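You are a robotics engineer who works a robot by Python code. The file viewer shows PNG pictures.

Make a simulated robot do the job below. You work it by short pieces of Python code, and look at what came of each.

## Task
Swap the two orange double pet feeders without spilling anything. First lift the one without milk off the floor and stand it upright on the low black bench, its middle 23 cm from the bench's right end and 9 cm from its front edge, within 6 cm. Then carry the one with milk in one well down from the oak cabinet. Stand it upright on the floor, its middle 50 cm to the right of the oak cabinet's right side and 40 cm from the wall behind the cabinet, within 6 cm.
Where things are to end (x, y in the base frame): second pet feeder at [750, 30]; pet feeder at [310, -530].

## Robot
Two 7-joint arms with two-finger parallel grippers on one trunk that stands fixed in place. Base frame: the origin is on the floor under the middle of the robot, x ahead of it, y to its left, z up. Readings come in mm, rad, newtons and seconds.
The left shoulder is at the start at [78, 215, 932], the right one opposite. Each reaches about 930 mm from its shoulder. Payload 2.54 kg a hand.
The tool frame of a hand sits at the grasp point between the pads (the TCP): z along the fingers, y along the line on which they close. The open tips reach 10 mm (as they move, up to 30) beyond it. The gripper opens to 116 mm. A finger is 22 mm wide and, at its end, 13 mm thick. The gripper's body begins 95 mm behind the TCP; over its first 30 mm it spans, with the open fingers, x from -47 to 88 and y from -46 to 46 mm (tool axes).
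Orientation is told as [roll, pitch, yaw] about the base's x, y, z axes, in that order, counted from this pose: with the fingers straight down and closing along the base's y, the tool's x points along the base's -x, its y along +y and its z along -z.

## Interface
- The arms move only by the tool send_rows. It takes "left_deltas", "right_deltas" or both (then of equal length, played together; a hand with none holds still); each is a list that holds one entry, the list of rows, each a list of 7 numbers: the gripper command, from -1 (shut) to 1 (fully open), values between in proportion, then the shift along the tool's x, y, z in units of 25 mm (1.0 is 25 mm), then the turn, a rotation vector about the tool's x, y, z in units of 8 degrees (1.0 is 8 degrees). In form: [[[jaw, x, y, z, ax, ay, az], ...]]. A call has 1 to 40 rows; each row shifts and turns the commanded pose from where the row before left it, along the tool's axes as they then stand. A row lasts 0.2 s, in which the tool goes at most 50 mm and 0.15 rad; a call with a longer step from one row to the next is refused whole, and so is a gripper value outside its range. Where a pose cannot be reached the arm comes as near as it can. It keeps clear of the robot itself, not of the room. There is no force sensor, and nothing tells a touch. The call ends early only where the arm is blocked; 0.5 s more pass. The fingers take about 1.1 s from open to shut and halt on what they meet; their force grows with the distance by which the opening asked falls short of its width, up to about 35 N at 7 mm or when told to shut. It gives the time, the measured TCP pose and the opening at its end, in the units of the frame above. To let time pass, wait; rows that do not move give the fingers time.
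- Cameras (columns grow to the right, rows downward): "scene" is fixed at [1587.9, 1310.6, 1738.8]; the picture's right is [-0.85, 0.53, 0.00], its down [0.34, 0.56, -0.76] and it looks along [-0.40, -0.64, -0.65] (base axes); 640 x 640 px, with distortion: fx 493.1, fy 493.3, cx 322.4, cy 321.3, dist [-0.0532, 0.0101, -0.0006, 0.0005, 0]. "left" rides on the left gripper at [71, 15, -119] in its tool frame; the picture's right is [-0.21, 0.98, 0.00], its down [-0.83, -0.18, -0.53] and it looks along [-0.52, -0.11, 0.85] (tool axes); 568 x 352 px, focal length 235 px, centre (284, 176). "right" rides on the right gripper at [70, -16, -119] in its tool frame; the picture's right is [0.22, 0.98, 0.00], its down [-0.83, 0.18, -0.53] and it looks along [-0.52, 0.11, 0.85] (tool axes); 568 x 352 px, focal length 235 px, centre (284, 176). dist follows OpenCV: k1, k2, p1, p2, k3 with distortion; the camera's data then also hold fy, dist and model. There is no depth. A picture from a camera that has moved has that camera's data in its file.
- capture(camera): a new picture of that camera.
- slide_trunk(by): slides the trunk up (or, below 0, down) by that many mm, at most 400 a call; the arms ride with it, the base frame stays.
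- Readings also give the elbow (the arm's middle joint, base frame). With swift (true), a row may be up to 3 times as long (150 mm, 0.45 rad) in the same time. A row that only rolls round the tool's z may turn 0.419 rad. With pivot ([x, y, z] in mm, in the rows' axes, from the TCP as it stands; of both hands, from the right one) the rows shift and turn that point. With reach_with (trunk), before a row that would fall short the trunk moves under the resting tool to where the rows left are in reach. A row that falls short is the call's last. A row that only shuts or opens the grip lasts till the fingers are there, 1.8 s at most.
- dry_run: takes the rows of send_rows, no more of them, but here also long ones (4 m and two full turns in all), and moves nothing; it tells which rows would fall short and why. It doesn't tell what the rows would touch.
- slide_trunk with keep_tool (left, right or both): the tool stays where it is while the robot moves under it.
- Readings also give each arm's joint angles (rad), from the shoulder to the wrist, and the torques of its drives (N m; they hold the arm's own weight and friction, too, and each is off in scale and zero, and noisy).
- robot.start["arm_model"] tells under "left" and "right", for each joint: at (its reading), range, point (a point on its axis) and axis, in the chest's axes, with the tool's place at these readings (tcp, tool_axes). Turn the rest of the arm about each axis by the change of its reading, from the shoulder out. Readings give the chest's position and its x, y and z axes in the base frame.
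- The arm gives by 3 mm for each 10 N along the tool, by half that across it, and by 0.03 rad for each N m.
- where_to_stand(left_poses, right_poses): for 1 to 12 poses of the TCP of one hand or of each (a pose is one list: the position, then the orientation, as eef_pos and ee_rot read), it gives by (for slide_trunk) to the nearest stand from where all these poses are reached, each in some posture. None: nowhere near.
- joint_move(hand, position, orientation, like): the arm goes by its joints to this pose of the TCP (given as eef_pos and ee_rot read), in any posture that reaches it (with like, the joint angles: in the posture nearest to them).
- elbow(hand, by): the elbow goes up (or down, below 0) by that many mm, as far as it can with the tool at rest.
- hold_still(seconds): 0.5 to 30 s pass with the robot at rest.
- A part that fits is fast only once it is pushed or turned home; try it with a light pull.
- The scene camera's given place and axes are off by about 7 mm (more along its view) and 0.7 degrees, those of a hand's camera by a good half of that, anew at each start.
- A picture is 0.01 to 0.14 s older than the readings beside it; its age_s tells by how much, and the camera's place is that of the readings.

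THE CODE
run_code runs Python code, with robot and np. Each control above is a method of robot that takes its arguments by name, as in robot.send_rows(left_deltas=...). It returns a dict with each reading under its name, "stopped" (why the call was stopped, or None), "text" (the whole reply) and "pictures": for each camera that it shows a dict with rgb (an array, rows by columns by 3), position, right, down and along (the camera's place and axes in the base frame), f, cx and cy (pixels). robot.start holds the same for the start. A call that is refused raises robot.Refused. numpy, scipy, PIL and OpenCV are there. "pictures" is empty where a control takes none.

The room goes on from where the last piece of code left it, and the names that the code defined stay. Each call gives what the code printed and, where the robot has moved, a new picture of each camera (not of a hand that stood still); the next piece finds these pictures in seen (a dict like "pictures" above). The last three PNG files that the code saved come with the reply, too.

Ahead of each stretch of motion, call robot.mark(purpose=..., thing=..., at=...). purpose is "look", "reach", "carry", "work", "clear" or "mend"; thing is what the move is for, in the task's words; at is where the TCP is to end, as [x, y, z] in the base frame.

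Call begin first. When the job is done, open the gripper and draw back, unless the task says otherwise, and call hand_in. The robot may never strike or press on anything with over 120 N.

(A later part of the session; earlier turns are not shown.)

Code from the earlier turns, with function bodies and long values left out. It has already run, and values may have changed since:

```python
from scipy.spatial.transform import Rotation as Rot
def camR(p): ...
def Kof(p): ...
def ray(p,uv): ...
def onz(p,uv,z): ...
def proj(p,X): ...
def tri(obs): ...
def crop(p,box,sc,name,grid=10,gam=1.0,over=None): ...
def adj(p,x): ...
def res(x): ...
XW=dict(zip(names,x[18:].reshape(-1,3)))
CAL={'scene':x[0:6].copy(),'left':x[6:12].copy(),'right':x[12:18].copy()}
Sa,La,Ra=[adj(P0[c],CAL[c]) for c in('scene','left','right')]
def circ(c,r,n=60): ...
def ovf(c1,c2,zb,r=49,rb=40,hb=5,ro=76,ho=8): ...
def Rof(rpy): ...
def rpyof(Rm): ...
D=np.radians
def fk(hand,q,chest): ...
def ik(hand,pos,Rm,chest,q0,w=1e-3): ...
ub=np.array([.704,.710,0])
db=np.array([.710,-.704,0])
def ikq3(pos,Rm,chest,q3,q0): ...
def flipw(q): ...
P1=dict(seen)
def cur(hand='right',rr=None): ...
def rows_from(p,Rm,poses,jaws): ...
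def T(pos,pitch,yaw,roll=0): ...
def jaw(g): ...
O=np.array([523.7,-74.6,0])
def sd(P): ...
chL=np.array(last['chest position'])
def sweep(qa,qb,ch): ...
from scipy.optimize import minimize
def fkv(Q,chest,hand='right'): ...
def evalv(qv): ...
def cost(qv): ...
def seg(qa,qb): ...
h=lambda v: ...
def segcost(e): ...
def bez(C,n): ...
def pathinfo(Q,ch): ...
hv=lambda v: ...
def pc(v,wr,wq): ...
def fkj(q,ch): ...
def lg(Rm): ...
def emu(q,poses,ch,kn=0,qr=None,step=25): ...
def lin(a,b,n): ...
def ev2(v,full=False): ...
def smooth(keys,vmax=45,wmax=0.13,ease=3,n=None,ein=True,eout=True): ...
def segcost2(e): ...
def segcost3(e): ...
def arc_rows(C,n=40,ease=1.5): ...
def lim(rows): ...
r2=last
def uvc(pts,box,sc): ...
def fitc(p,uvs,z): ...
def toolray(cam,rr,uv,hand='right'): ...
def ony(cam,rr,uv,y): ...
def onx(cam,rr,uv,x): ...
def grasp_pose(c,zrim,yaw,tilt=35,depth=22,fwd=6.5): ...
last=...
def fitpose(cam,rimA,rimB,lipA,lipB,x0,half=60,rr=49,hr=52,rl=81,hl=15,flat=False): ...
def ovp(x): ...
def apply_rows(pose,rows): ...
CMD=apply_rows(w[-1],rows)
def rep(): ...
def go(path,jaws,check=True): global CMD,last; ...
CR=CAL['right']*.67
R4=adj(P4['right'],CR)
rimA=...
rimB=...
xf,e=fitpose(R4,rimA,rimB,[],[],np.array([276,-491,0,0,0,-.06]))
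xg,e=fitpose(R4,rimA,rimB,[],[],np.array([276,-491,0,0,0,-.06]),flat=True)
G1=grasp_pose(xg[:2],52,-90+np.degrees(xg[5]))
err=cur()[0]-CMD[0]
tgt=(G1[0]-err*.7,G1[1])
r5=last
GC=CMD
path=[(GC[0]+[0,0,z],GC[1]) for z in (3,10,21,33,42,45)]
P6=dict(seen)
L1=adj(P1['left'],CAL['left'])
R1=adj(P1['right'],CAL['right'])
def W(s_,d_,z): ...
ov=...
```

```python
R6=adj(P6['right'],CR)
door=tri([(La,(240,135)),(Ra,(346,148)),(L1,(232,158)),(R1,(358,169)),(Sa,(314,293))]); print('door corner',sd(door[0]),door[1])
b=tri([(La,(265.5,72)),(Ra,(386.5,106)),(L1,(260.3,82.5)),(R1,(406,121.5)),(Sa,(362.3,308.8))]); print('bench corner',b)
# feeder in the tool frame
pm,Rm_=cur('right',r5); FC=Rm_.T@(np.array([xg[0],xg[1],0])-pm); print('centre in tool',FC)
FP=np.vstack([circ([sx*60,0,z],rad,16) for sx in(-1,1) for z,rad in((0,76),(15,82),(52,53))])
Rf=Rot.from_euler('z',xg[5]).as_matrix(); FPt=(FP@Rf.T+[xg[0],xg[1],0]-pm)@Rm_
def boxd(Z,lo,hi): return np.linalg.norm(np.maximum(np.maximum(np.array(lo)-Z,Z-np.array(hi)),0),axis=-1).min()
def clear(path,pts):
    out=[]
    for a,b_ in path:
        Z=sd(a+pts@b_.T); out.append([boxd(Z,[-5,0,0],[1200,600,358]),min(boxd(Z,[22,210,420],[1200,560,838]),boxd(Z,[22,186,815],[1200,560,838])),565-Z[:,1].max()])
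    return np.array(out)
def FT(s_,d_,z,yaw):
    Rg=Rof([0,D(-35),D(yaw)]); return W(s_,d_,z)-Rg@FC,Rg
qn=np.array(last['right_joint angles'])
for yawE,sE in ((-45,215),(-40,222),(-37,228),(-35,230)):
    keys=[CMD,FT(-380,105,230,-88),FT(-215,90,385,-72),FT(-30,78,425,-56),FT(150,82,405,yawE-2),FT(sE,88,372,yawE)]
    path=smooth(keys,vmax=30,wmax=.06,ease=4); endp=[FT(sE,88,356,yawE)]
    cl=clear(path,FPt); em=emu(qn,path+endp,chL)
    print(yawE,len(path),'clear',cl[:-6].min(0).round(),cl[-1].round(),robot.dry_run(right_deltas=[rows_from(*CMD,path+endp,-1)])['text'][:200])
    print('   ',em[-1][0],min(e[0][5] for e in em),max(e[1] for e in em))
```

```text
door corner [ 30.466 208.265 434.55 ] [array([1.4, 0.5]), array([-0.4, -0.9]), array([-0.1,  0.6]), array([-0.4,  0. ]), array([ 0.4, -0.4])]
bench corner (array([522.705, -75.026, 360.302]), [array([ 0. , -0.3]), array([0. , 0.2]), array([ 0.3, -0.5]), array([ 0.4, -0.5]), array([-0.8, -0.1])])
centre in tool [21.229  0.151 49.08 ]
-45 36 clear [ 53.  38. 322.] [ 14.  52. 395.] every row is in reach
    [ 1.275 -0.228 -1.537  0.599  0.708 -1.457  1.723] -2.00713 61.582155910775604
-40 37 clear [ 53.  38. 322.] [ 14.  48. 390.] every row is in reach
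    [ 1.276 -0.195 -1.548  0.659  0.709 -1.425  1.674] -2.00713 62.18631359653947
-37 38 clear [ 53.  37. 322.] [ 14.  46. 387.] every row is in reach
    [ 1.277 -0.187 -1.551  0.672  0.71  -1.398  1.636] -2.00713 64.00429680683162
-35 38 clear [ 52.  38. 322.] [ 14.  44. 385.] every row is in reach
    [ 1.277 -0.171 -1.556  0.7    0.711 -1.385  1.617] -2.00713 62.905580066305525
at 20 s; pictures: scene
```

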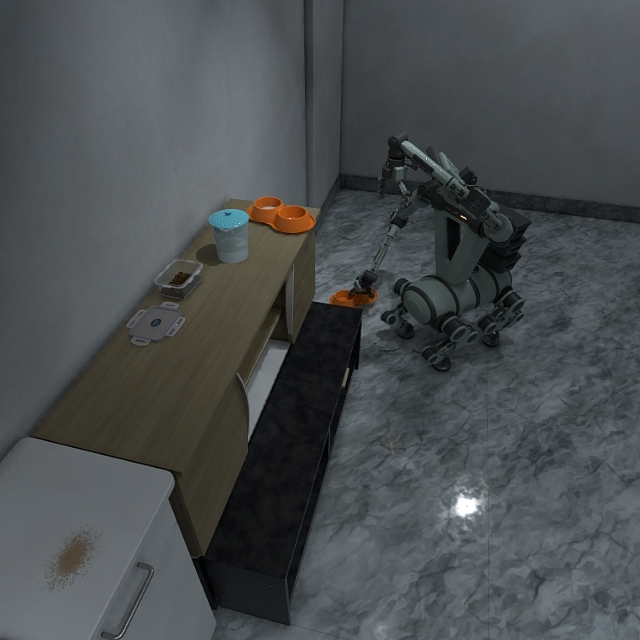

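```python
q2_=np.array(r2['right_joint angles']); p2,Rm2=cur('right',r2)
Gold=grasp_pose([276.5,-465.5],52,-90.2)
pth=smooth([(p2,Rm2),(Gold[0]+[2,8,85],Rof([0,D(-27),D(-90.3)])),(Gold[0]+[0,6,35],Rof([0,D(-34),D(-90.2)])),Gold],vmax=28,wmax=0.1,ease=3)
for (q,e,el),(a,b_) in zip(emu(q2_,pth,chL),pth): print(q,el.round(),a.round(),np.degrees(rpyof(b_)).round(1))
print('q6 needed along the carry for fixed q3')
keys=[CMD,FT(-380,105,230,-88),FT(-215,90,385,-72),FT(-30,78,425,-56),FT(150,82,405,-42),FT(225,88,372,-40)]
path=smooth(keys,vmax=30,wmax=.06,ease=4)
for i in range(3,len(path),3):
    print(i,path[i][0].round(),[ (q3,ikq3(*path[i],chL,q3,[.6,.6,q3,1.8,.3,-1.8,1.8])[0][[1,5]].round(2).tolist()) for q3 in(-.6,-1,-1.4,-1.8)])
```

```text
[-0.496  1.204 -0.276  1.884  0.754 -1.065  2.141] [  31. -541.  640.] [ 285. -466.  210.] [  0.1  -9.  -90.8]
[-0.446  1.14  -0.326  1.877  0.643 -1.127  2.174] [  28. -532.  619.] [ 283. -461.  199.] [  0.1 -12.2 -90.7]
[-0.389  1.058 -0.39   1.855  0.503 -1.201  2.21 ] [  26. -518.  592.] [ 282. -456.  183.] [  0.  -16.5 -90.6]
[-0.34   0.978 -0.452  1.817  0.368 -1.263  2.241] [  26. -502.  567.] [ 280. -451.  166.] [  0.  -20.9 -90.5]
[-0.297  0.902 -0.51   1.76   0.246 -1.307  2.266] [  28. -485.  544.] [ 279. -448.  148.] [  0.  -25.2 -90.3]
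[-0.257  0.83  -0.561  1.683  0.137 -1.332  2.289] [  31. -467.  524.] [ 278. -446.  128.] [ -0.  -29.2 -90.3]
[-0.22   0.763 -0.604  1.585  0.046 -1.33   2.309] [  36. -450.  506.] [ 277. -447.  106.] [ -0.  -32.5 -90.2]
[-0.185  0.705 -0.634  1.47  -0.012 -1.292  2.323] [  42. -434.  492.] [ 276. -450.   81.] [  0.  -34.4 -90.2]
[-0.16   0.669 -0.649  1.38  -0.036 -1.245  2.327] [  48. -424.  483.] [ 276. -454.   61.] [  0.  -34.8 -90.2]
[-0.149  0.655 -0.654  1.346 -0.045 -1.227  2.329] [  50. -420.  480.] [ 277. -455.   54.] [  0.  -35.  -90.2]
q6 needed along the carry for fixed q3
3 [ 293. -457.  168.] [(-0.6, [0.87, -1.49]), (-1, [1.02, -1.44]), (-1.4, [1.08, -1.39]), (-1.8, [1.08, -1.33])]
6 [ 317. -425.  246.] [(-0.6, [0.94, -1.7]), (-1, [1.09, -1.64]), (-1.4, [1.15, -1.58]), (-1.8, [1.14, -1.51])]
9 [ 345. -389.  316.] [(-0.6, [0.92, -1.91]), (-1, [1.09, -1.83]), (-1.4, [1.15, -1.75]), (-1.8, [1.14, -1.67])]
12 [ 377. -349.  374.] [(-0.6, [0.82, -2.11]), (-1, [1.01, -2.01]), (-1.4, [1.08, -1.91]), (-1.8, [1.07, -1.79])]
15 [ 413. -305.  420.] [(-0.6, [0.64, -2.26]), (-1, [0.87, -2.16]), (-1.4, [0.96, -2.02]), (-1.8, [0.95, -1.87])]
18 [ 454. -255.  451.] [(-0.6, [0.43, -2.34]), (-1, [0.7, -2.25]), (-1.4, [0.8, -2.08]), (-1.8, [0.79, -1.88])]
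21 [ 499. -202.  469.] [(-0.6, [0.23, -2.31]), (-1, [0.52, -2.27]), (-1.4, [0.64, -2.09]), (-1.8, [0.63, -1.86])]
24 [ 546. -149.  477.] [(-0.6, [0.07, -2.22]), (-1, [0.36, -2.22]), (-1.4, [0.48, -2.05]), (-1.8, [0.47, -1.8])]
27 [594. -99. 478.] [(-0.6, [-0.05, -2.1]), (-1, [0.22, -2.12]), (-1.4, [0.34, -1.96]), (-1.8, [0.33, -1.72])]
30 [646. -49. 470.] [(-0.6, [-0.15, -1.94]), (-1, [0.08, -1.96]), (-1.4, [0.19, -1.83]), (-1.8, [0.18, -1.62])]
33 [704.   3. 444.] [(-0.6, [-0.27, -1.71]), (-1, [-0.11, -1.72]), (-1.4, [-0.03, -1.64]), (-1.8, [-0.03, -1.48])]
36 [736.  30. 424.] [(-0.6, [-0.36, -1.52]), (-1, [-0.25, -1.53]), (-1.4, [-0.2, -1.48]), (-1.8, [-0.2, -1.37])]
at 20 s; pictures: none, as the robot has not moved
```

```python
keys=[CMD,FT(-395,110,230,-88),FT(-245,85,400,-72),FT(-50,66,445,-56),FT(140,75,420,-43),FT(222,87,388,-40)]
path=smooth(keys,n=40,vmax=30,wmax=.06,ease=5)
cl=clear(path,FPt); print(cl.round().T); print(lim(rows_from(*CMD,path,-1)))
print(robot.dry_run(right_deltas=[rows_from(*CMD,path[1::2]+[FT(226,90,352,-40)],-1)])['text'])
robot.mark(purpose="carry",thing="second pet feeder (the one without milk)",at=FT(226,90,358,-40)[0].round().tolist())
go(path,-1)
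```

```text
[[342. 338. 331. 321. 311. 300. 289. 277. 264. 250. 236. 222. 206. 190. 172. 156. 140. 125. 110.  96.  85.  79.  77.  81.  84.  86.  87.  87.  86.  85.  82.  79.  74.  69.  61.
   52.  43.  36.  31.  30.]
 [512. 501. 484. 463. 439. 415. 391. 368. 344. 321. 299. 277. 256. 236. 217. 200. 181. 162. 144. 128. 113.  95.  81.  71.  59.  58.  51.  54.  56.  58.  58.  59.  58.  55.  51.
   46.  42.  40.  40.  39.]
 [322. 322. 323. 324. 325. 326. 328. 330. 332. 335. 339. 342. 346. 351. 356. 361. 366. 370. 374. 379. 383. 387. 392. 396. 399. 403. 406. 409. 411. 413. 413. 414. 413. 410. 406.
  401. 397. 394. 392. 391.]]
(np.float64(28.0), np.float64(0.033))
every row is in reach
meas [733.5  30.5 440.2] [  0.17 -34.84 -40.16] err [ 0.1  1.9 -0.2] roterr [ 0.004  0.001 -0.001] gap 35.7 tq [21.73, -0.63, 5.57, -0.59, -1.2, -0.13, 0.01] q [1.422, -0.175, -1.785, 0.737, 0.995, -1.405, 1.749] stopped None t 28.2
at 28 s; pictures: scene, right
```

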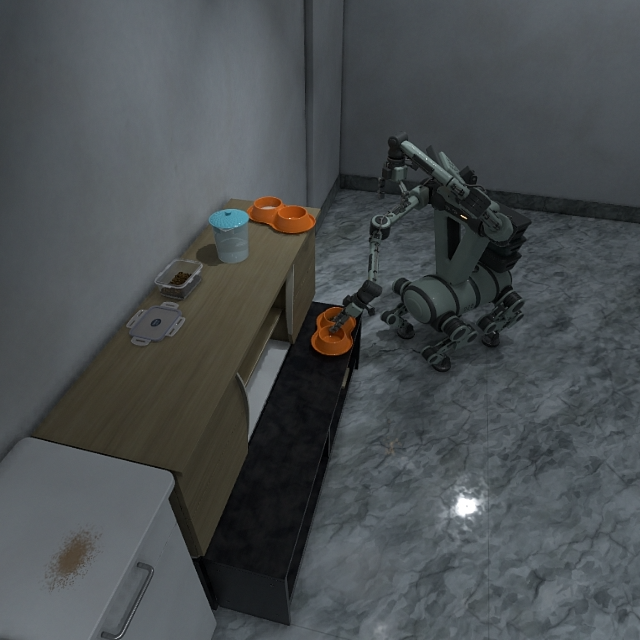

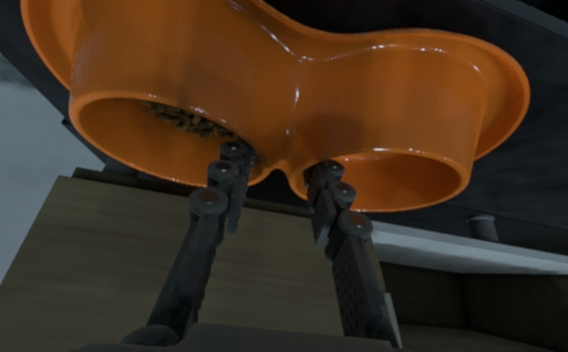

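```python
P7=dict(seen); r7=last; P7['left']=robot.capture(camera='left')['pictures']['left']
L7=adj(P7['left'],CAL['left']); R7=adj(P7['right'],CR); S7=adj(P7['scene'],CAL['scene'])
pm,Rm_=cur(); cen=pm+Rm_@FC; print(cen,sd(cen))
xh=np.r_[cen,0,0,D(90-40.16+0.4)]
ovb=[([W(0,0,359),W(400,0,359),W(600,0,359)],'yellow'),([W(0,0,359),W(0,100,359),W(0,236,359),W(300,236,359),W(600,236,359)],'yellow')]
crop(L7,(210,60,400,240),6,'a.png',gam=.6,grid=20,over=ovp(xh)+ovb)
crop(R7,(0,0,568,352),2,'b.png',gam=.4,grid=40,over=ovp(xh)+ovb)
crop(S7,(290,280,390,380),9,'c.png',gam=.6,grid=20,over=ovp(xh)+ovb)
```

```text
[741.802  23.884 387.789] [223.467  85.519 387.789]
at 28 s; pictures: a.png, b.png, c.png
```

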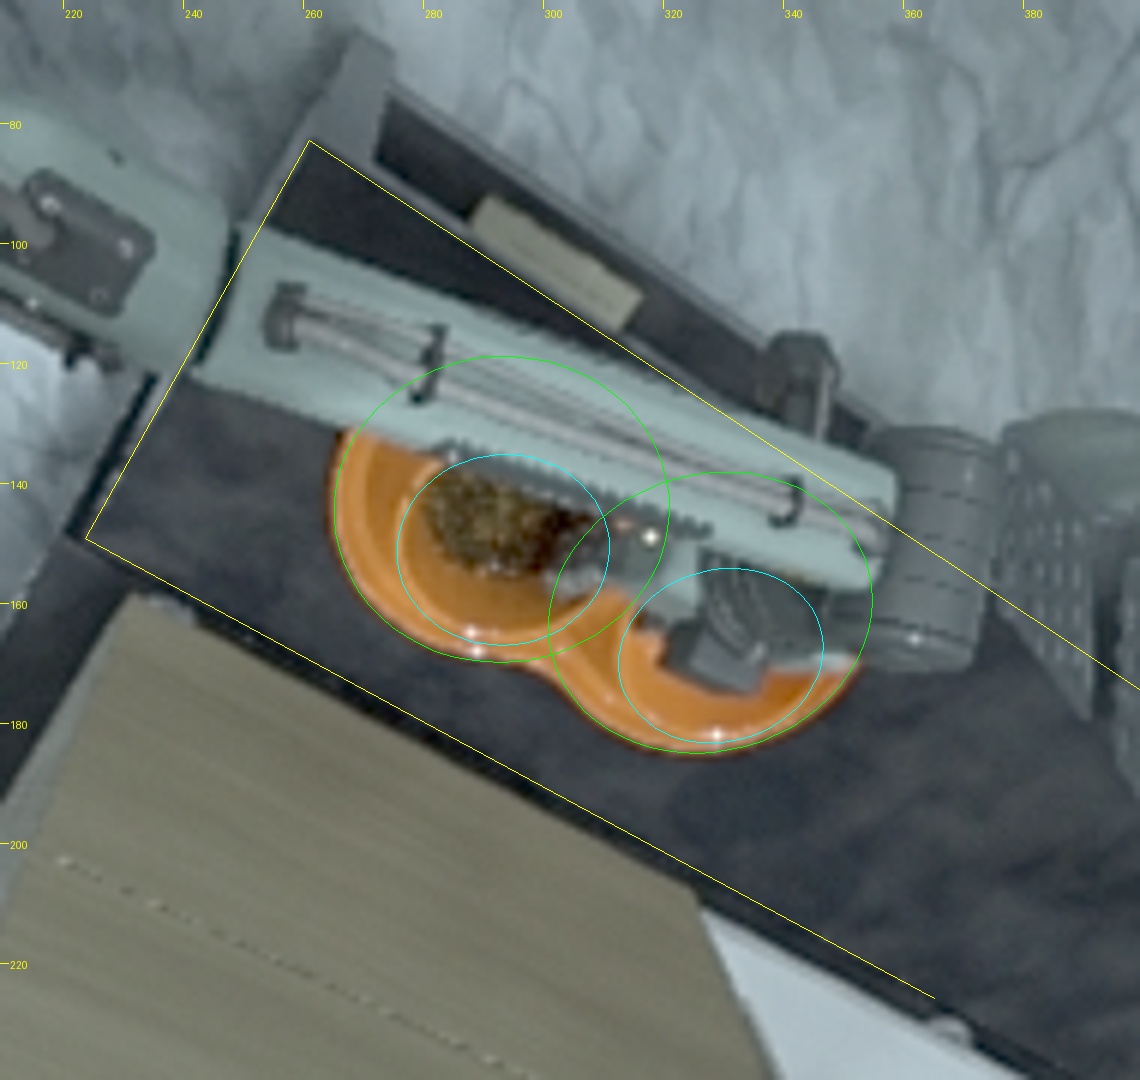

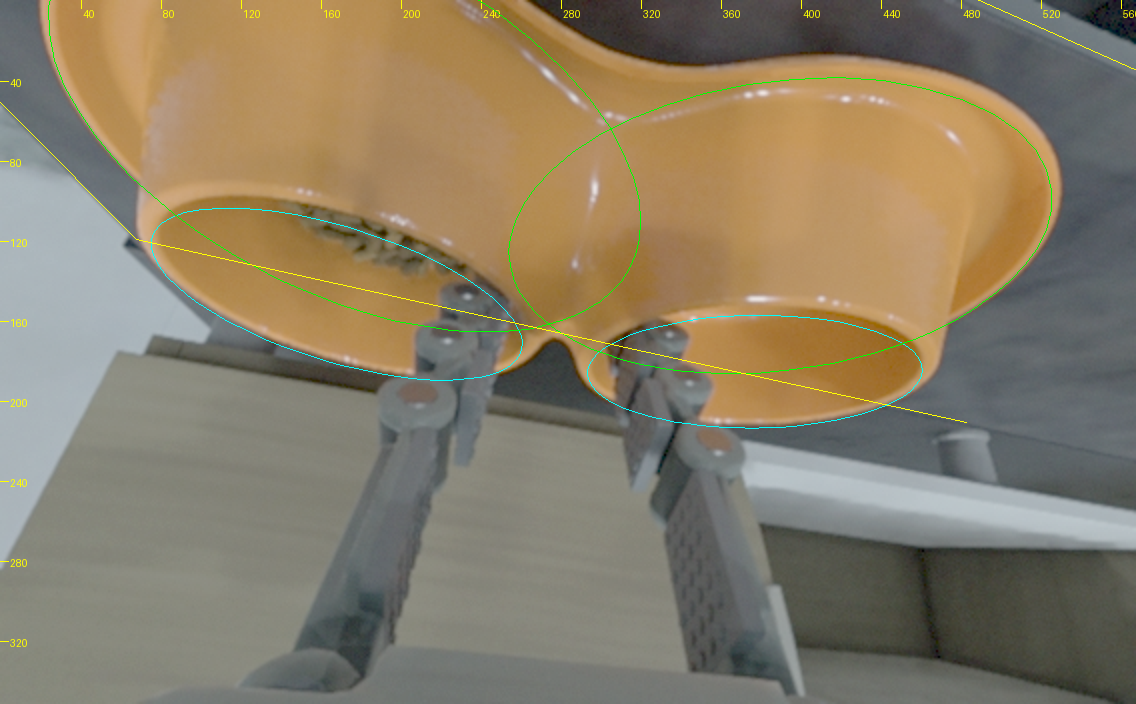

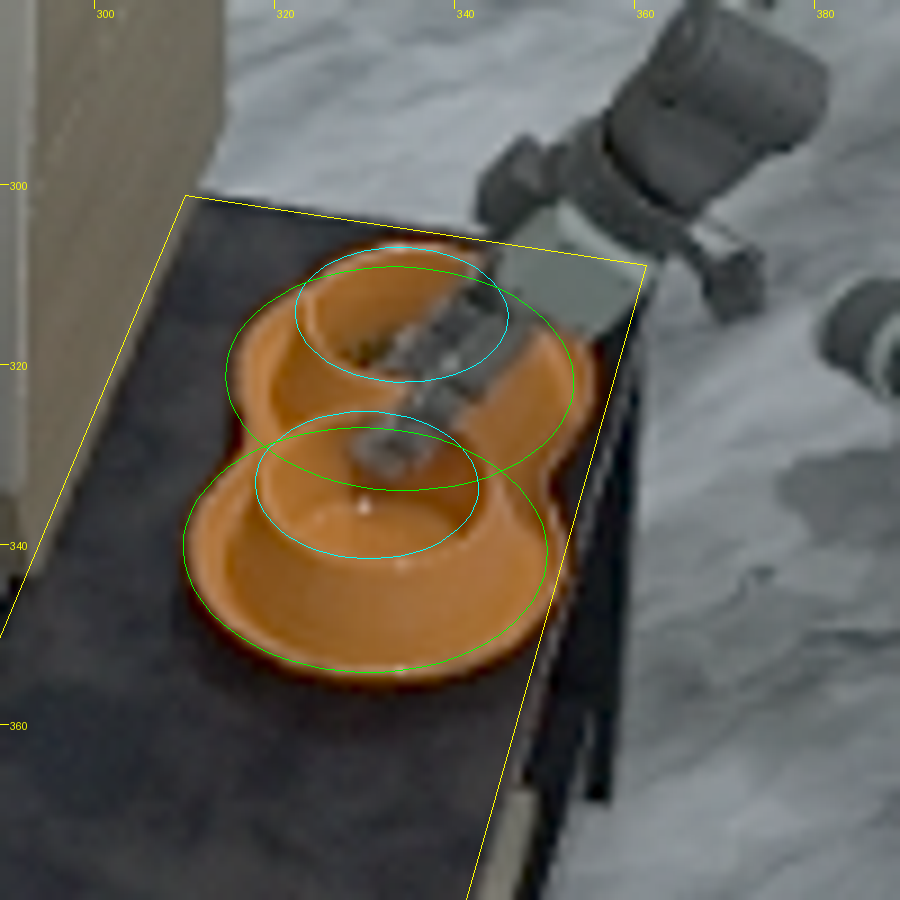

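```python
tg=FT(226,92,359.5,-40.5)
path=smooth([CMD,FT(225,91,372,-40.4),tg],vmax=6,wmax=.03,ease=2.5); print(len(path))
go(path,-1)
pm,Rm_=cur(); cen=pm+Rm_@FC; print(cen,sd(cen))
```

```text
7
meas [739.8  29.6 413.3] [  0.11 -34.95 -40.62] err [-0.   1.6  1.4] roterr [ 0.002 -0.    -0.001] gap 35.7 tq [19.52, -1.41, 4.28, -0.4, -0.75, -0.2, 0.01] q [1.367, -0.227, -1.791, 0.607, 0.972, -1.349, 1.717] stopped None t 29.9
[748.096  22.812 360.91 ] [227.137  90.743 360.91 ]
at 30 s; pictures: scene, right
```

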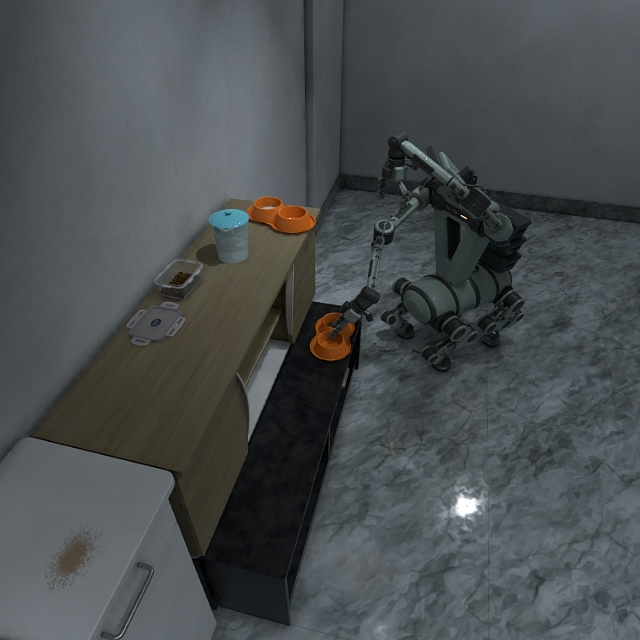

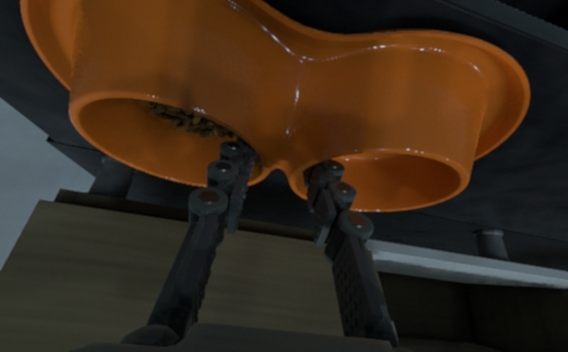

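```python
robot.mark(purpose="clear",thing="second pet feeder (the one without milk)",at=(CMD[0]+[0,0,287]).round().tolist())
go([CMD]*3,[jaw(40),jaw(55),jaw(70)],check=False)
print(last['right_finger_gap'])
if last['right_finger_gap']>62:
    z0=last['chest position'][2]
    last=robot.slide_trunk(by=287); print(last['text'])
    CMD=(CMD[0]+[0,0,last['chest position'][2]-z0],CMD[1]); rep()
```

```text
meas [740.3  30.2 411.5] [  0.17 -34.89 -40.51] err [ 0.5  2.2 -0.4] roterr [ 0.003 -0.     0.002] gap 70.2 tq [21.04, -1.89, 4.16, -0.82, -0.97, -0.17, -0.02] q [1.365, -0.227, -1.792, 0.607, 0.97, -1.347, 1.717] stopped None t 31.7
70.2
t: 35.8
left_eef_pos: [481.3, 3.2, 1187.1]
left_ee_rot: [0.0, 0.001, -0.001]
left_finger_gap: 115.9
left_joint angles: [2.246, 0.227, -1.454, 1.22, -0.995, 2.011, -1.976]
left_joint torques: [22.49, 0.18, 8.32, -3.17, 0.13, 0.23, 0.0]
left_elbow: [344.2, 274.5, 1265.4]
right_eef_pos: [740.7, 30.7, 698.7]
right_ee_rot: [0.004, -0.609, -0.711]
right_finger_gap: 70.2
right_joint angles: [1.381, -0.227, -1.824, 0.616, 1.007, -1.344, 1.726]
right_joint torques: [20.98, -1.42, 4.38, -0.94, -0.93, -0.27, 0.0]
right_elbow: [408.6, -118.6, 980.7]
trunk travel left (down, up): [-287.0, 2.0]
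chest position: [47.8, -0.4, 1050.1]
chest axes: [[1.0, 0.0, 0.0003], [0.0, 1.0, 0.0], [-0.0003, 0.0, 1.0]]
meas [740.7  30.7 698.7] [  0.23 -34.89 -40.74] err [0.9 2.7 2.6] roterr [ 0.004 -0.001 -0.002] gap 70.2 tq [20.98, -1.42, 4.38, -0.94, -0.93, -0.27, 0.0] q [1.381, -0.227, -1.824, 0.616, 1.007, -1.344, 1.726] stopped None t 35.8
at 36 s; pictures: scene, right, left
```

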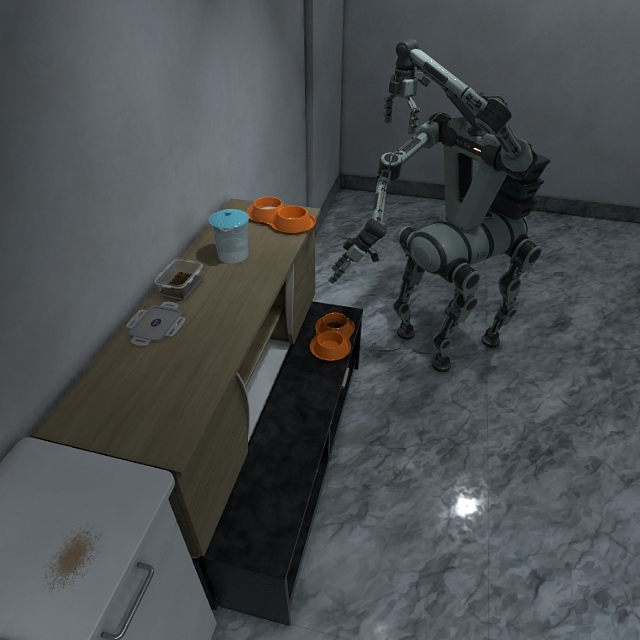

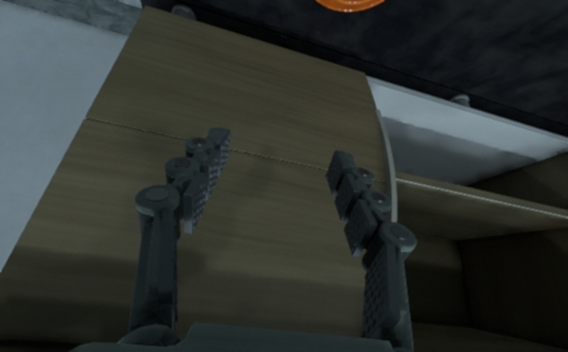

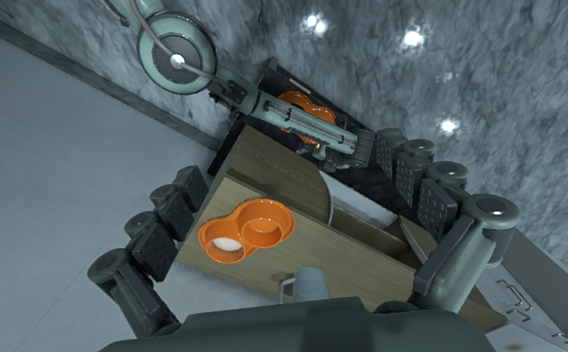

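```python
P8=dict(seen); L8=adj(P8['left'],CAL['left']); S8=adj(P8['scene'],CAL['scene'])
cm=(XW['mw']+XW['ew'])/2; dv=XW['ew']-XW['mw']; xm=np.array([cm[0],cm[1],839,0,0,np.arctan2(dv[1],dv[0])]); print(xm,np.degrees(xm[5]))
crop(L8,(180,180,350,310),7,'a.png',gam=.7,grid=20,over=ovp(xm))
crop(L8,(180,180,350,310),7,'b.png',gam=.7,grid=20)
crop(S8,(290,290,380,375),9,'c.png',gam=.6,grid=20,over=ovp(np.array([748,23,361,0,0,D(49.8)])))
```

```text
[ 848.974 -188.048  839.       0.       0.       1.931] 110.63579183808739
at 36 s; pictures: a.png, b.png, c.png
```

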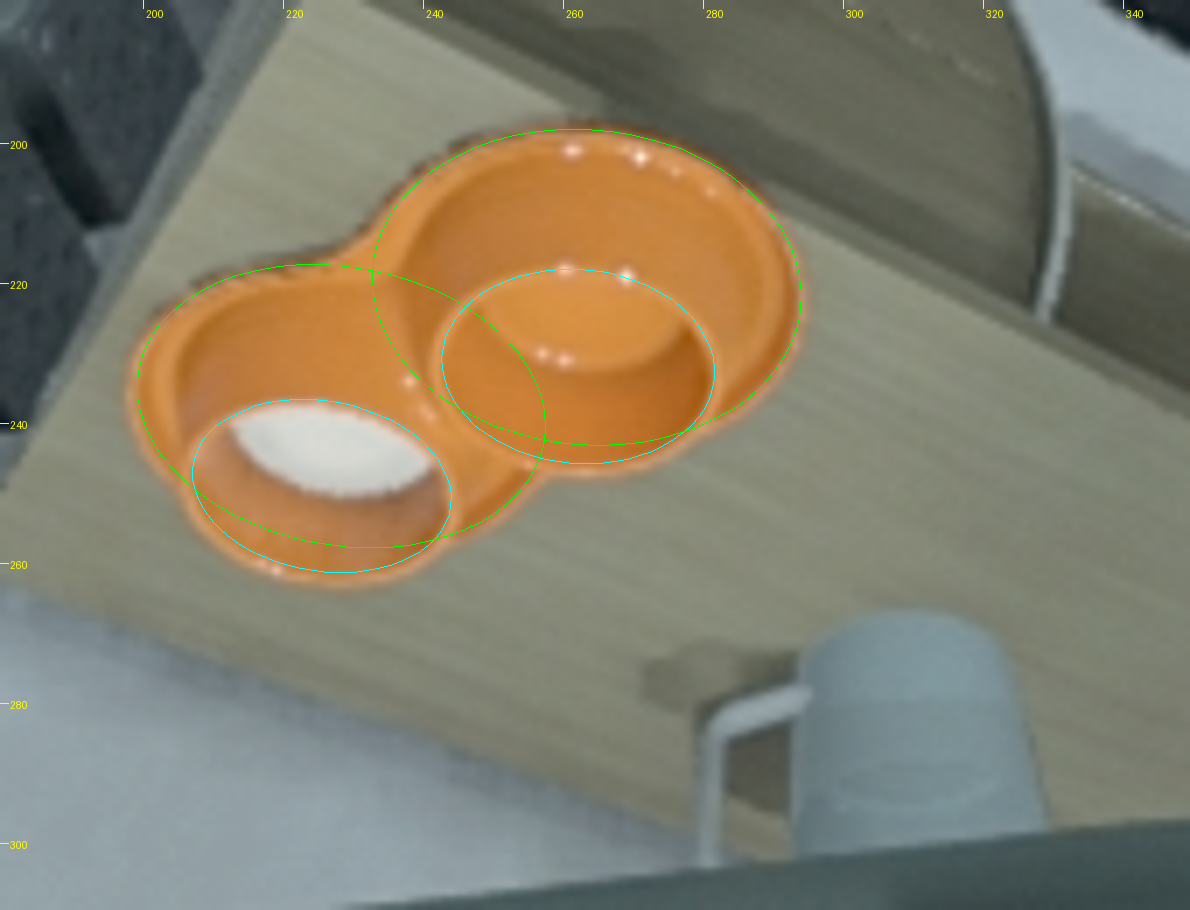

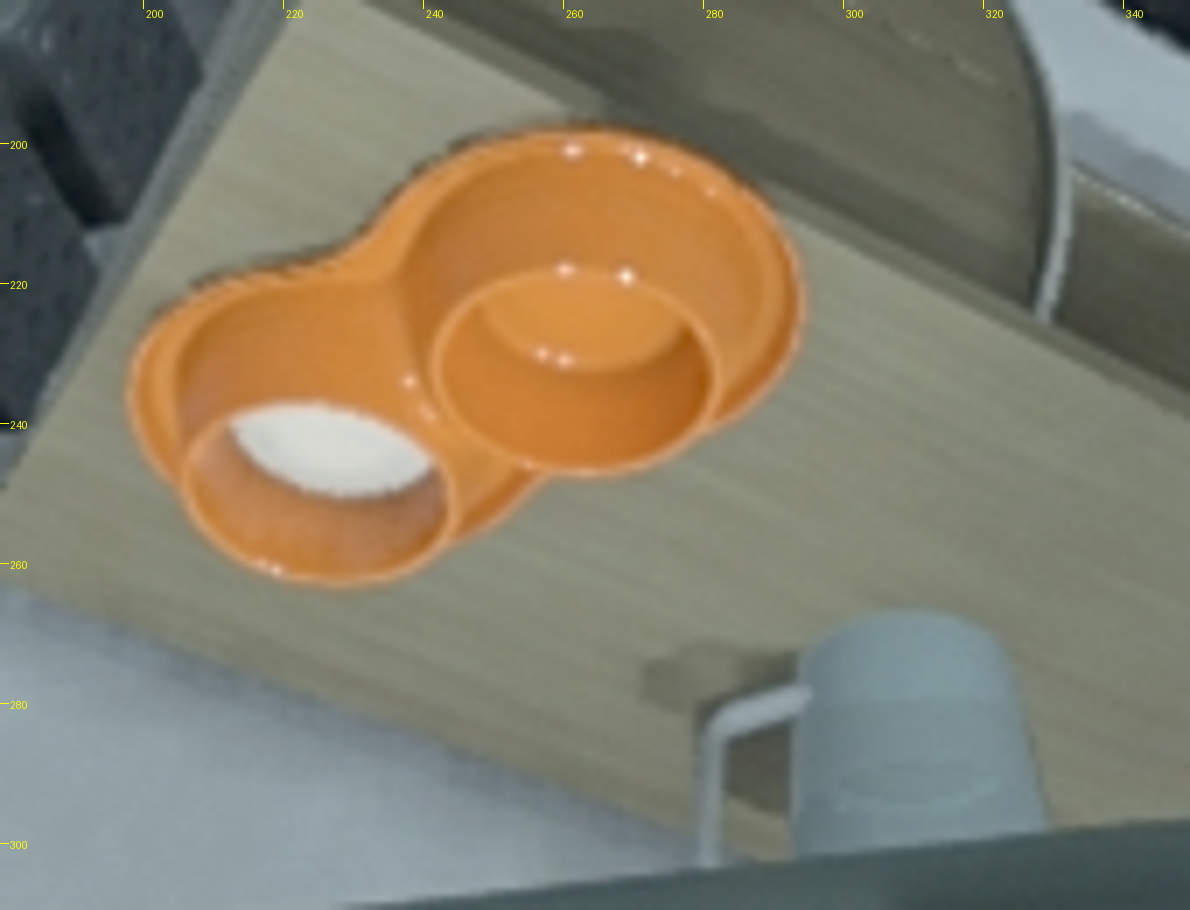

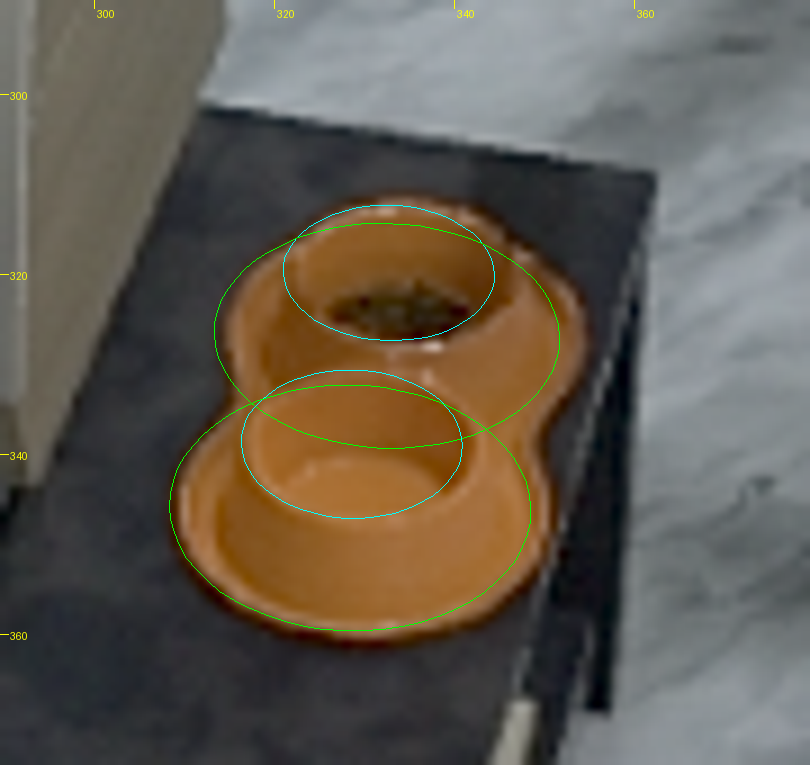

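```python
print('jug',tri([(S8,(232.5,254.5)),(L8,(310,275))]))
for z in (15,20,25): print('milk z',z,proj(L8,circ([871,-245,839+z],40+.18*z))[:,1].max().round(1),end='; ')
print('rim',proj(L8,circ([871,-245,891],49))[:,1].max().round(1),'(seen 250.3 / 262.3)')
chH=np.array(last['chest position']); qn=np.array(last['right_joint angles'])
G2=grasp_pose([850.5,-189.5],892,20.6); print(G2[0])
HPt=np.array([[x_,y_,z_] for x_ in(-13,13) for y_ in(-60,60) for z_ in(26,-30)]+[[x_,y_,-95] for x_ in(-47,88) for y_ in(-46,46)]+[[100,-40,-110],[100,10,-110],[0,0,-235]])
hov=(G2[0]+[0,0,58],G2[1])
keys=[CMD,T([700,-15,830],-37,-27),T([700,-100,955],-38,-3),T([785,-178,985],-36,16),hov]
path=smooth(keys,vmax=32,wmax=.08,ease=4); print(len(path),lim(rows_from(*CMD,path,0)))
cl=clear(path,HPt); em=emu(qn,path+[G2],chH)
lpts=fk('left',np.array(last['left_joint angles']),chH); lh=lpts[0]+np.array([[0,y_,z_] for y_ in(-70,0,70) for z_ in(-10,50,120,235)])
for (a,b_),c_,(q,e,el) in zip(path,cl,em):
    wr=a-235*b_[:,2]; fa=el+np.linspace(0,1,20)[:,None]*(wr-el)
    print(a.round(),c_[1].round(),q.round(2),'left hand',np.linalg.norm(fa[:,None]-lh[None],axis=2).min().round())
print(robot.dry_run(right_deltas=[rows_from(*CMD,path+[G2],0)])['text'])
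```

```text
jug (array([1099.075,  -48.449,  841.139]), [array([0.4, 0.4]), array([-0.3,  0.6])])
milk z 15 249.4; milk z 20 251.0; milk z 25 252.6; rim 261.5 (seen 250.3 / 262.3)
[ 840.638 -193.207  894.329]
24 (np.float64(26.5), np.float64(0.061))
[738.  27. 701.] 98.0 [ 1.39 -0.2  -1.83  0.66  1.   -1.35  1.74] left hand 211.0
[734.  23. 714.] 98.0 [ 1.42 -0.15 -1.82  0.77  1.   -1.38  1.76] left hand 203.0
[728.  17. 735.] 96.0 [ 1.47 -0.08 -1.82  0.91  1.01 -1.41  1.77] left hand 192.0
[720.  10. 759.] 94.0 [ 1.52 -0.02 -1.81  1.04  1.01 -1.44  1.78] left hand 179.0
[713.   2. 784.] 81.0 [ 1.56  0.05 -1.8   1.16  1.02 -1.46  1.77] left hand 165.0
[706.  -6. 807.] 68.0 [ 1.6   0.1  -1.78  1.26  1.03 -1.47  1.76] left hand 152.0
[700. -15. 830.] 60.0 [ 1.64  0.16 -1.77  1.35  1.04 -1.48  1.73] left hand 139.0
[695. -25. 851.] 54.0 [ 1.68  0.22 -1.76  1.43  1.05 -1.48  1.69] left hand 125.0
[691. -35. 871.] 51.0 [ 1.71  0.27 -1.74  1.5   1.06 -1.47  1.65] left hand 113.0
[689. -46. 889.] 55.0 [ 1.74  0.33 -1.73  1.55  1.07 -1.46  1.59] left hand 101.0
[688. -57. 907.] 62.0 [ 1.77  0.39 -1.72  1.6   1.09 -1.44  1.52] left hand 91.0
[689. -70. 923.] 66.0 [ 1.79  0.44 -1.7   1.63  1.11 -1.41  1.43] left hand 83.0
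[692. -82. 938.] 74.0 [ 1.81  0.49 -1.69  1.64  1.14 -1.37  1.34] left hand 79.0
[698. -96. 951.] 85.0 [ 1.82  0.54 -1.67  1.64  1.17 -1.34  1.23] left hand 83.0
[ 706. -109.  963.] 96.0 [ 1.83  0.58 -1.65  1.62  1.21 -1.3   1.12] left hand 94.0
[ 716. -123.  973.] 106.0 [ 1.84  0.61 -1.64  1.58  1.25 -1.27  0.99] left hand 112.0
[ 728. -137.  981.] 114.0 [ 1.83  0.63 -1.62  1.53  1.3  -1.23  0.85] left hand 136.0
[ 743. -151.  987.] 120.0 [ 1.83  0.64 -1.61  1.45  1.36 -1.2   0.71] left hand 162.0
[ 760. -164.  989.] 122.0 [ 1.81  0.63 -1.59  1.36  1.41 -1.18  0.56] left hand 189.0
[ 781. -176.  986.] 120.0 [ 1.79  0.61 -1.57  1.25  1.47 -1.16  0.41] left hand 214.0
[ 804. -185.  977.] 110.0 [ 1.76  0.57 -1.56  1.11  1.51 -1.14  0.27] left hand 233.0
[ 823. -190.  964.] 98.0 [ 1.73  0.52 -1.55  0.99  1.54 -1.12  0.15] left hand 243.0
[ 836. -192.  955.] 89.0 [ 1.71  0.48 -1.54  0.89  1.56 -1.11  0.07] left hand 247.0
[ 841. -193.  952.] 86.0 [ 1.7   0.46 -1.53  0.86  1.57 -1.11  0.04] left hand 248.0
every row is in reach
at 36 s; pictures: scene
```

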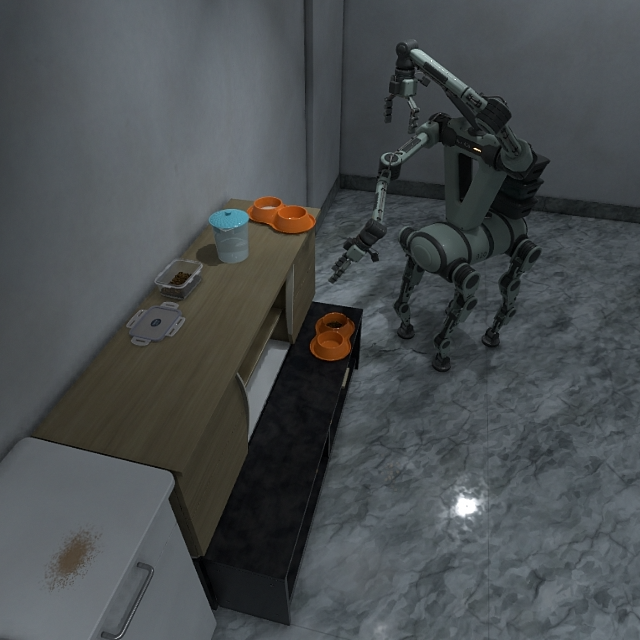

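```python
def evalpath(keys):
    path=smooth(keys,vmax=30,wmax=.07,ease=4.5); cl=clear(path,HPt); em=emu(qn,path,chH); dl=[]
    for (a,b_),(q,e,el) in zip(path,em):
        wr=a-235*b_[:,2]; fa=el+np.linspace(0,1,20)[:,None]*(wr-el); dl.append(np.linalg.norm(fa[:,None]-lh[None],axis=2).min())
    fe=np.vstack([circ([cx_,cy_,839+z],rad,16) for cx_,cy_ in((871,-245),(829,-133)) for z,rad in((15,82),(52,53))])
    df=min(np.linalg.norm((a+HPt@b_.T)[:,None]-fe[None],axis=2).min() for a,b_ in path[:-4])
    return path,cl[:,1].min(),min(dl),df,np.linalg.norm(np.diff([CMD[0]]+[a for a,_ in path],axis=0),axis=1).sum()
bestp=None
for keys in ([CMD,T([675,-50,810],-42,-18),T([672,-135,930],-48,8),T([770,-195,980],-41,20),hov],
             [CMD,T([665,-55,800],-42,-15),T([660,-145,925],-47,10),T([765,-198,980],-40,20),hov],
             [CMD,T([680,-35,820],-45,-20),T([685,-120,940],-52,5),T([780,-190,980],-42,19),hov]):
    o=evalpath(keys); print(len(o[0]),np.round(o[1:]))
    sc=min(o[1],o[2]-45)
    if bestp is None or sc>bestp[0]: bestp=(sc,o[0])
print(bestp[0])
if bestp[0]>50:
    robot.mark(purpose="reach",thing="pet feeder with milk",at=G2[0].round().tolist())
    go(bestp[1],jaw(70))
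```

```text
29 [ 29. 127.  58. 511.]
29 [ 26. 140.  59. 529.]
29 [ 41. 117.  58. 500.]
40.557761456893466
at 36 s; pictures: none, as the robot has not moved
```

```python
fe=np.vstack([circ([cx_,cy_,839+z],rad,16) for cx_,cy_ in((871,-245),(829,-133)) for z,rad in((15,82),(52,53))])
a0=np.r_[CMD[0],np.degrees(rpyof(CMD[1]))[1:]]; a1=np.r_[hov[0],-35,20.6]
def mk(v,n):
    B=bez([a0]+list(v.reshape(-1,5))+[a1],n); return [T(b_[:3],b_[3],b_[4]) for b_ in B]
def cst(v,full=False):
    path=mk(v,16)[1:]; cl=clear(path,HPt)[:,1]; em=emu(qn,path,chH,step=80); dl=[]
    for (a,b_),(q,e,el) in zip(path,em):
        wr=a-235*b_[:,2]; fa=el+np.linspace(0,1,20)[:,None]*(wr-el); dl.append(np.linalg.norm(fa[:,None]-lh[None],axis=2).min())
    df=np.array([np.linalg.norm((a+HPt@b_.T)[:,None]-fe[None],axis=2).min() for a,b_ in path[:-2]])
    ln=np.linalg.norm(np.diff([CMD[0]]+[a for a,_ in path],axis=0),axis=1).sum(); ro=sum(np.linalg.norm(lg(path[i][1].T@path[i+1][1])) for i in range(14))
    if full: return cl.min(),min(dl),df.min(),ln,ro
    return ln+100*ro+.3*(hv(68-cl)+hv(118-np.array(dl))+hv(50-df))
v0=np.array([[660,-10,800,-42,-25],[630,-120,1000,-52,5],[790,-195,1010,-38,20]],float).ravel()
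o=minimize(cst,v0,method='L-BFGS-B',options=dict(maxiter=40,eps=.05)); print(o.x.reshape(-1,5).round(),np.round(cst(o.x,True),1))
keys=mk(o.x,12); keys[0]=CMD
ev=evalpath(keys); print(len(ev[0]),np.round(ev[1:]))
if min(ev[1],ev[2]-45)>55:
    robot.mark(purpose="reach",thing="pet feeder with milk",at=G2[0].round().tolist())
    go(ev[0],jaw(70))
```

```text
[[ 662.   32.  889.  -87.   27.]
 [ 617.  -37.  971.  -36.  -18.]
 [ 830. -180.  979.  -86.   -4.]] [ 66.4 116.9  49.1 476.1   1.1]
32 [ 66. 116.  48. 476.]
meas [ 841.2 -190.4  954.7] [  0.29 -34.95  20.45] err [0.6 2.8 2.4] roterr [0.004 0.002 0.   ] gap 70.2 tq [21.95, -1.37, 7.27, -2.69, 0.08, 0.84, -0.06] q [1.827, 0.443, -1.831, 0.852, 1.831, -1.004, 0.026] stopped None t 42.4
at 42 s; pictures: scene, right
```

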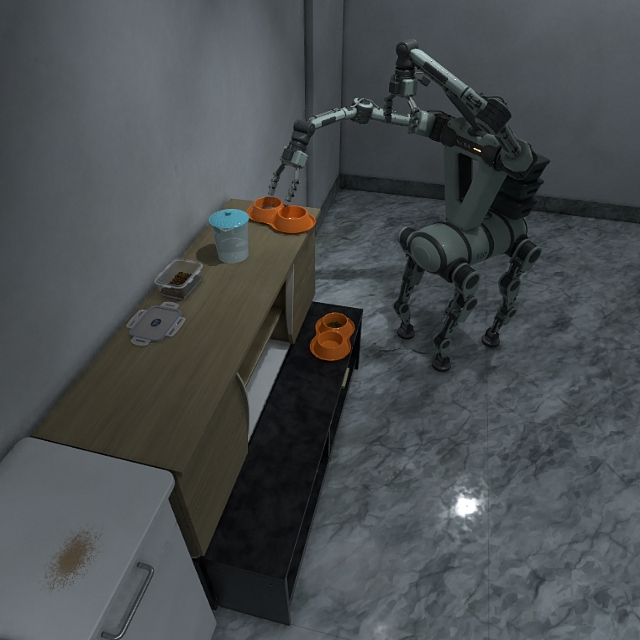

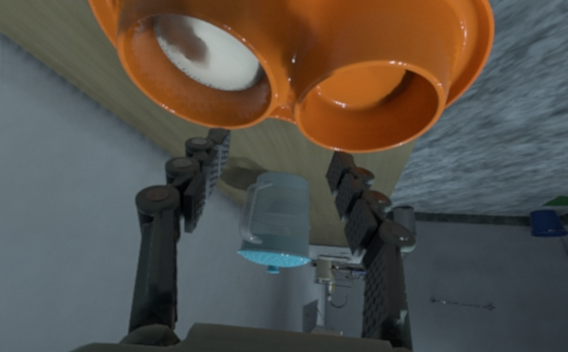

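```python
P9=dict(seen); r9=last; R9=adj(P9['right'],CR)
crop(R9,(80,0,310,150),6,'a.png',gam=.7,grid=20)
crop(R9,(270,0,500,170),6,'b.png',gam=.7,grid=20)
crop(R9,(60,0,520,200),3,'c.png',gam=.7,grid=20,over=ovp(np.array([850.5,-189.5,840,0,0,D(110.6)])))
```

```text
at 42 s; pictures: a.png, b.png, c.png
```

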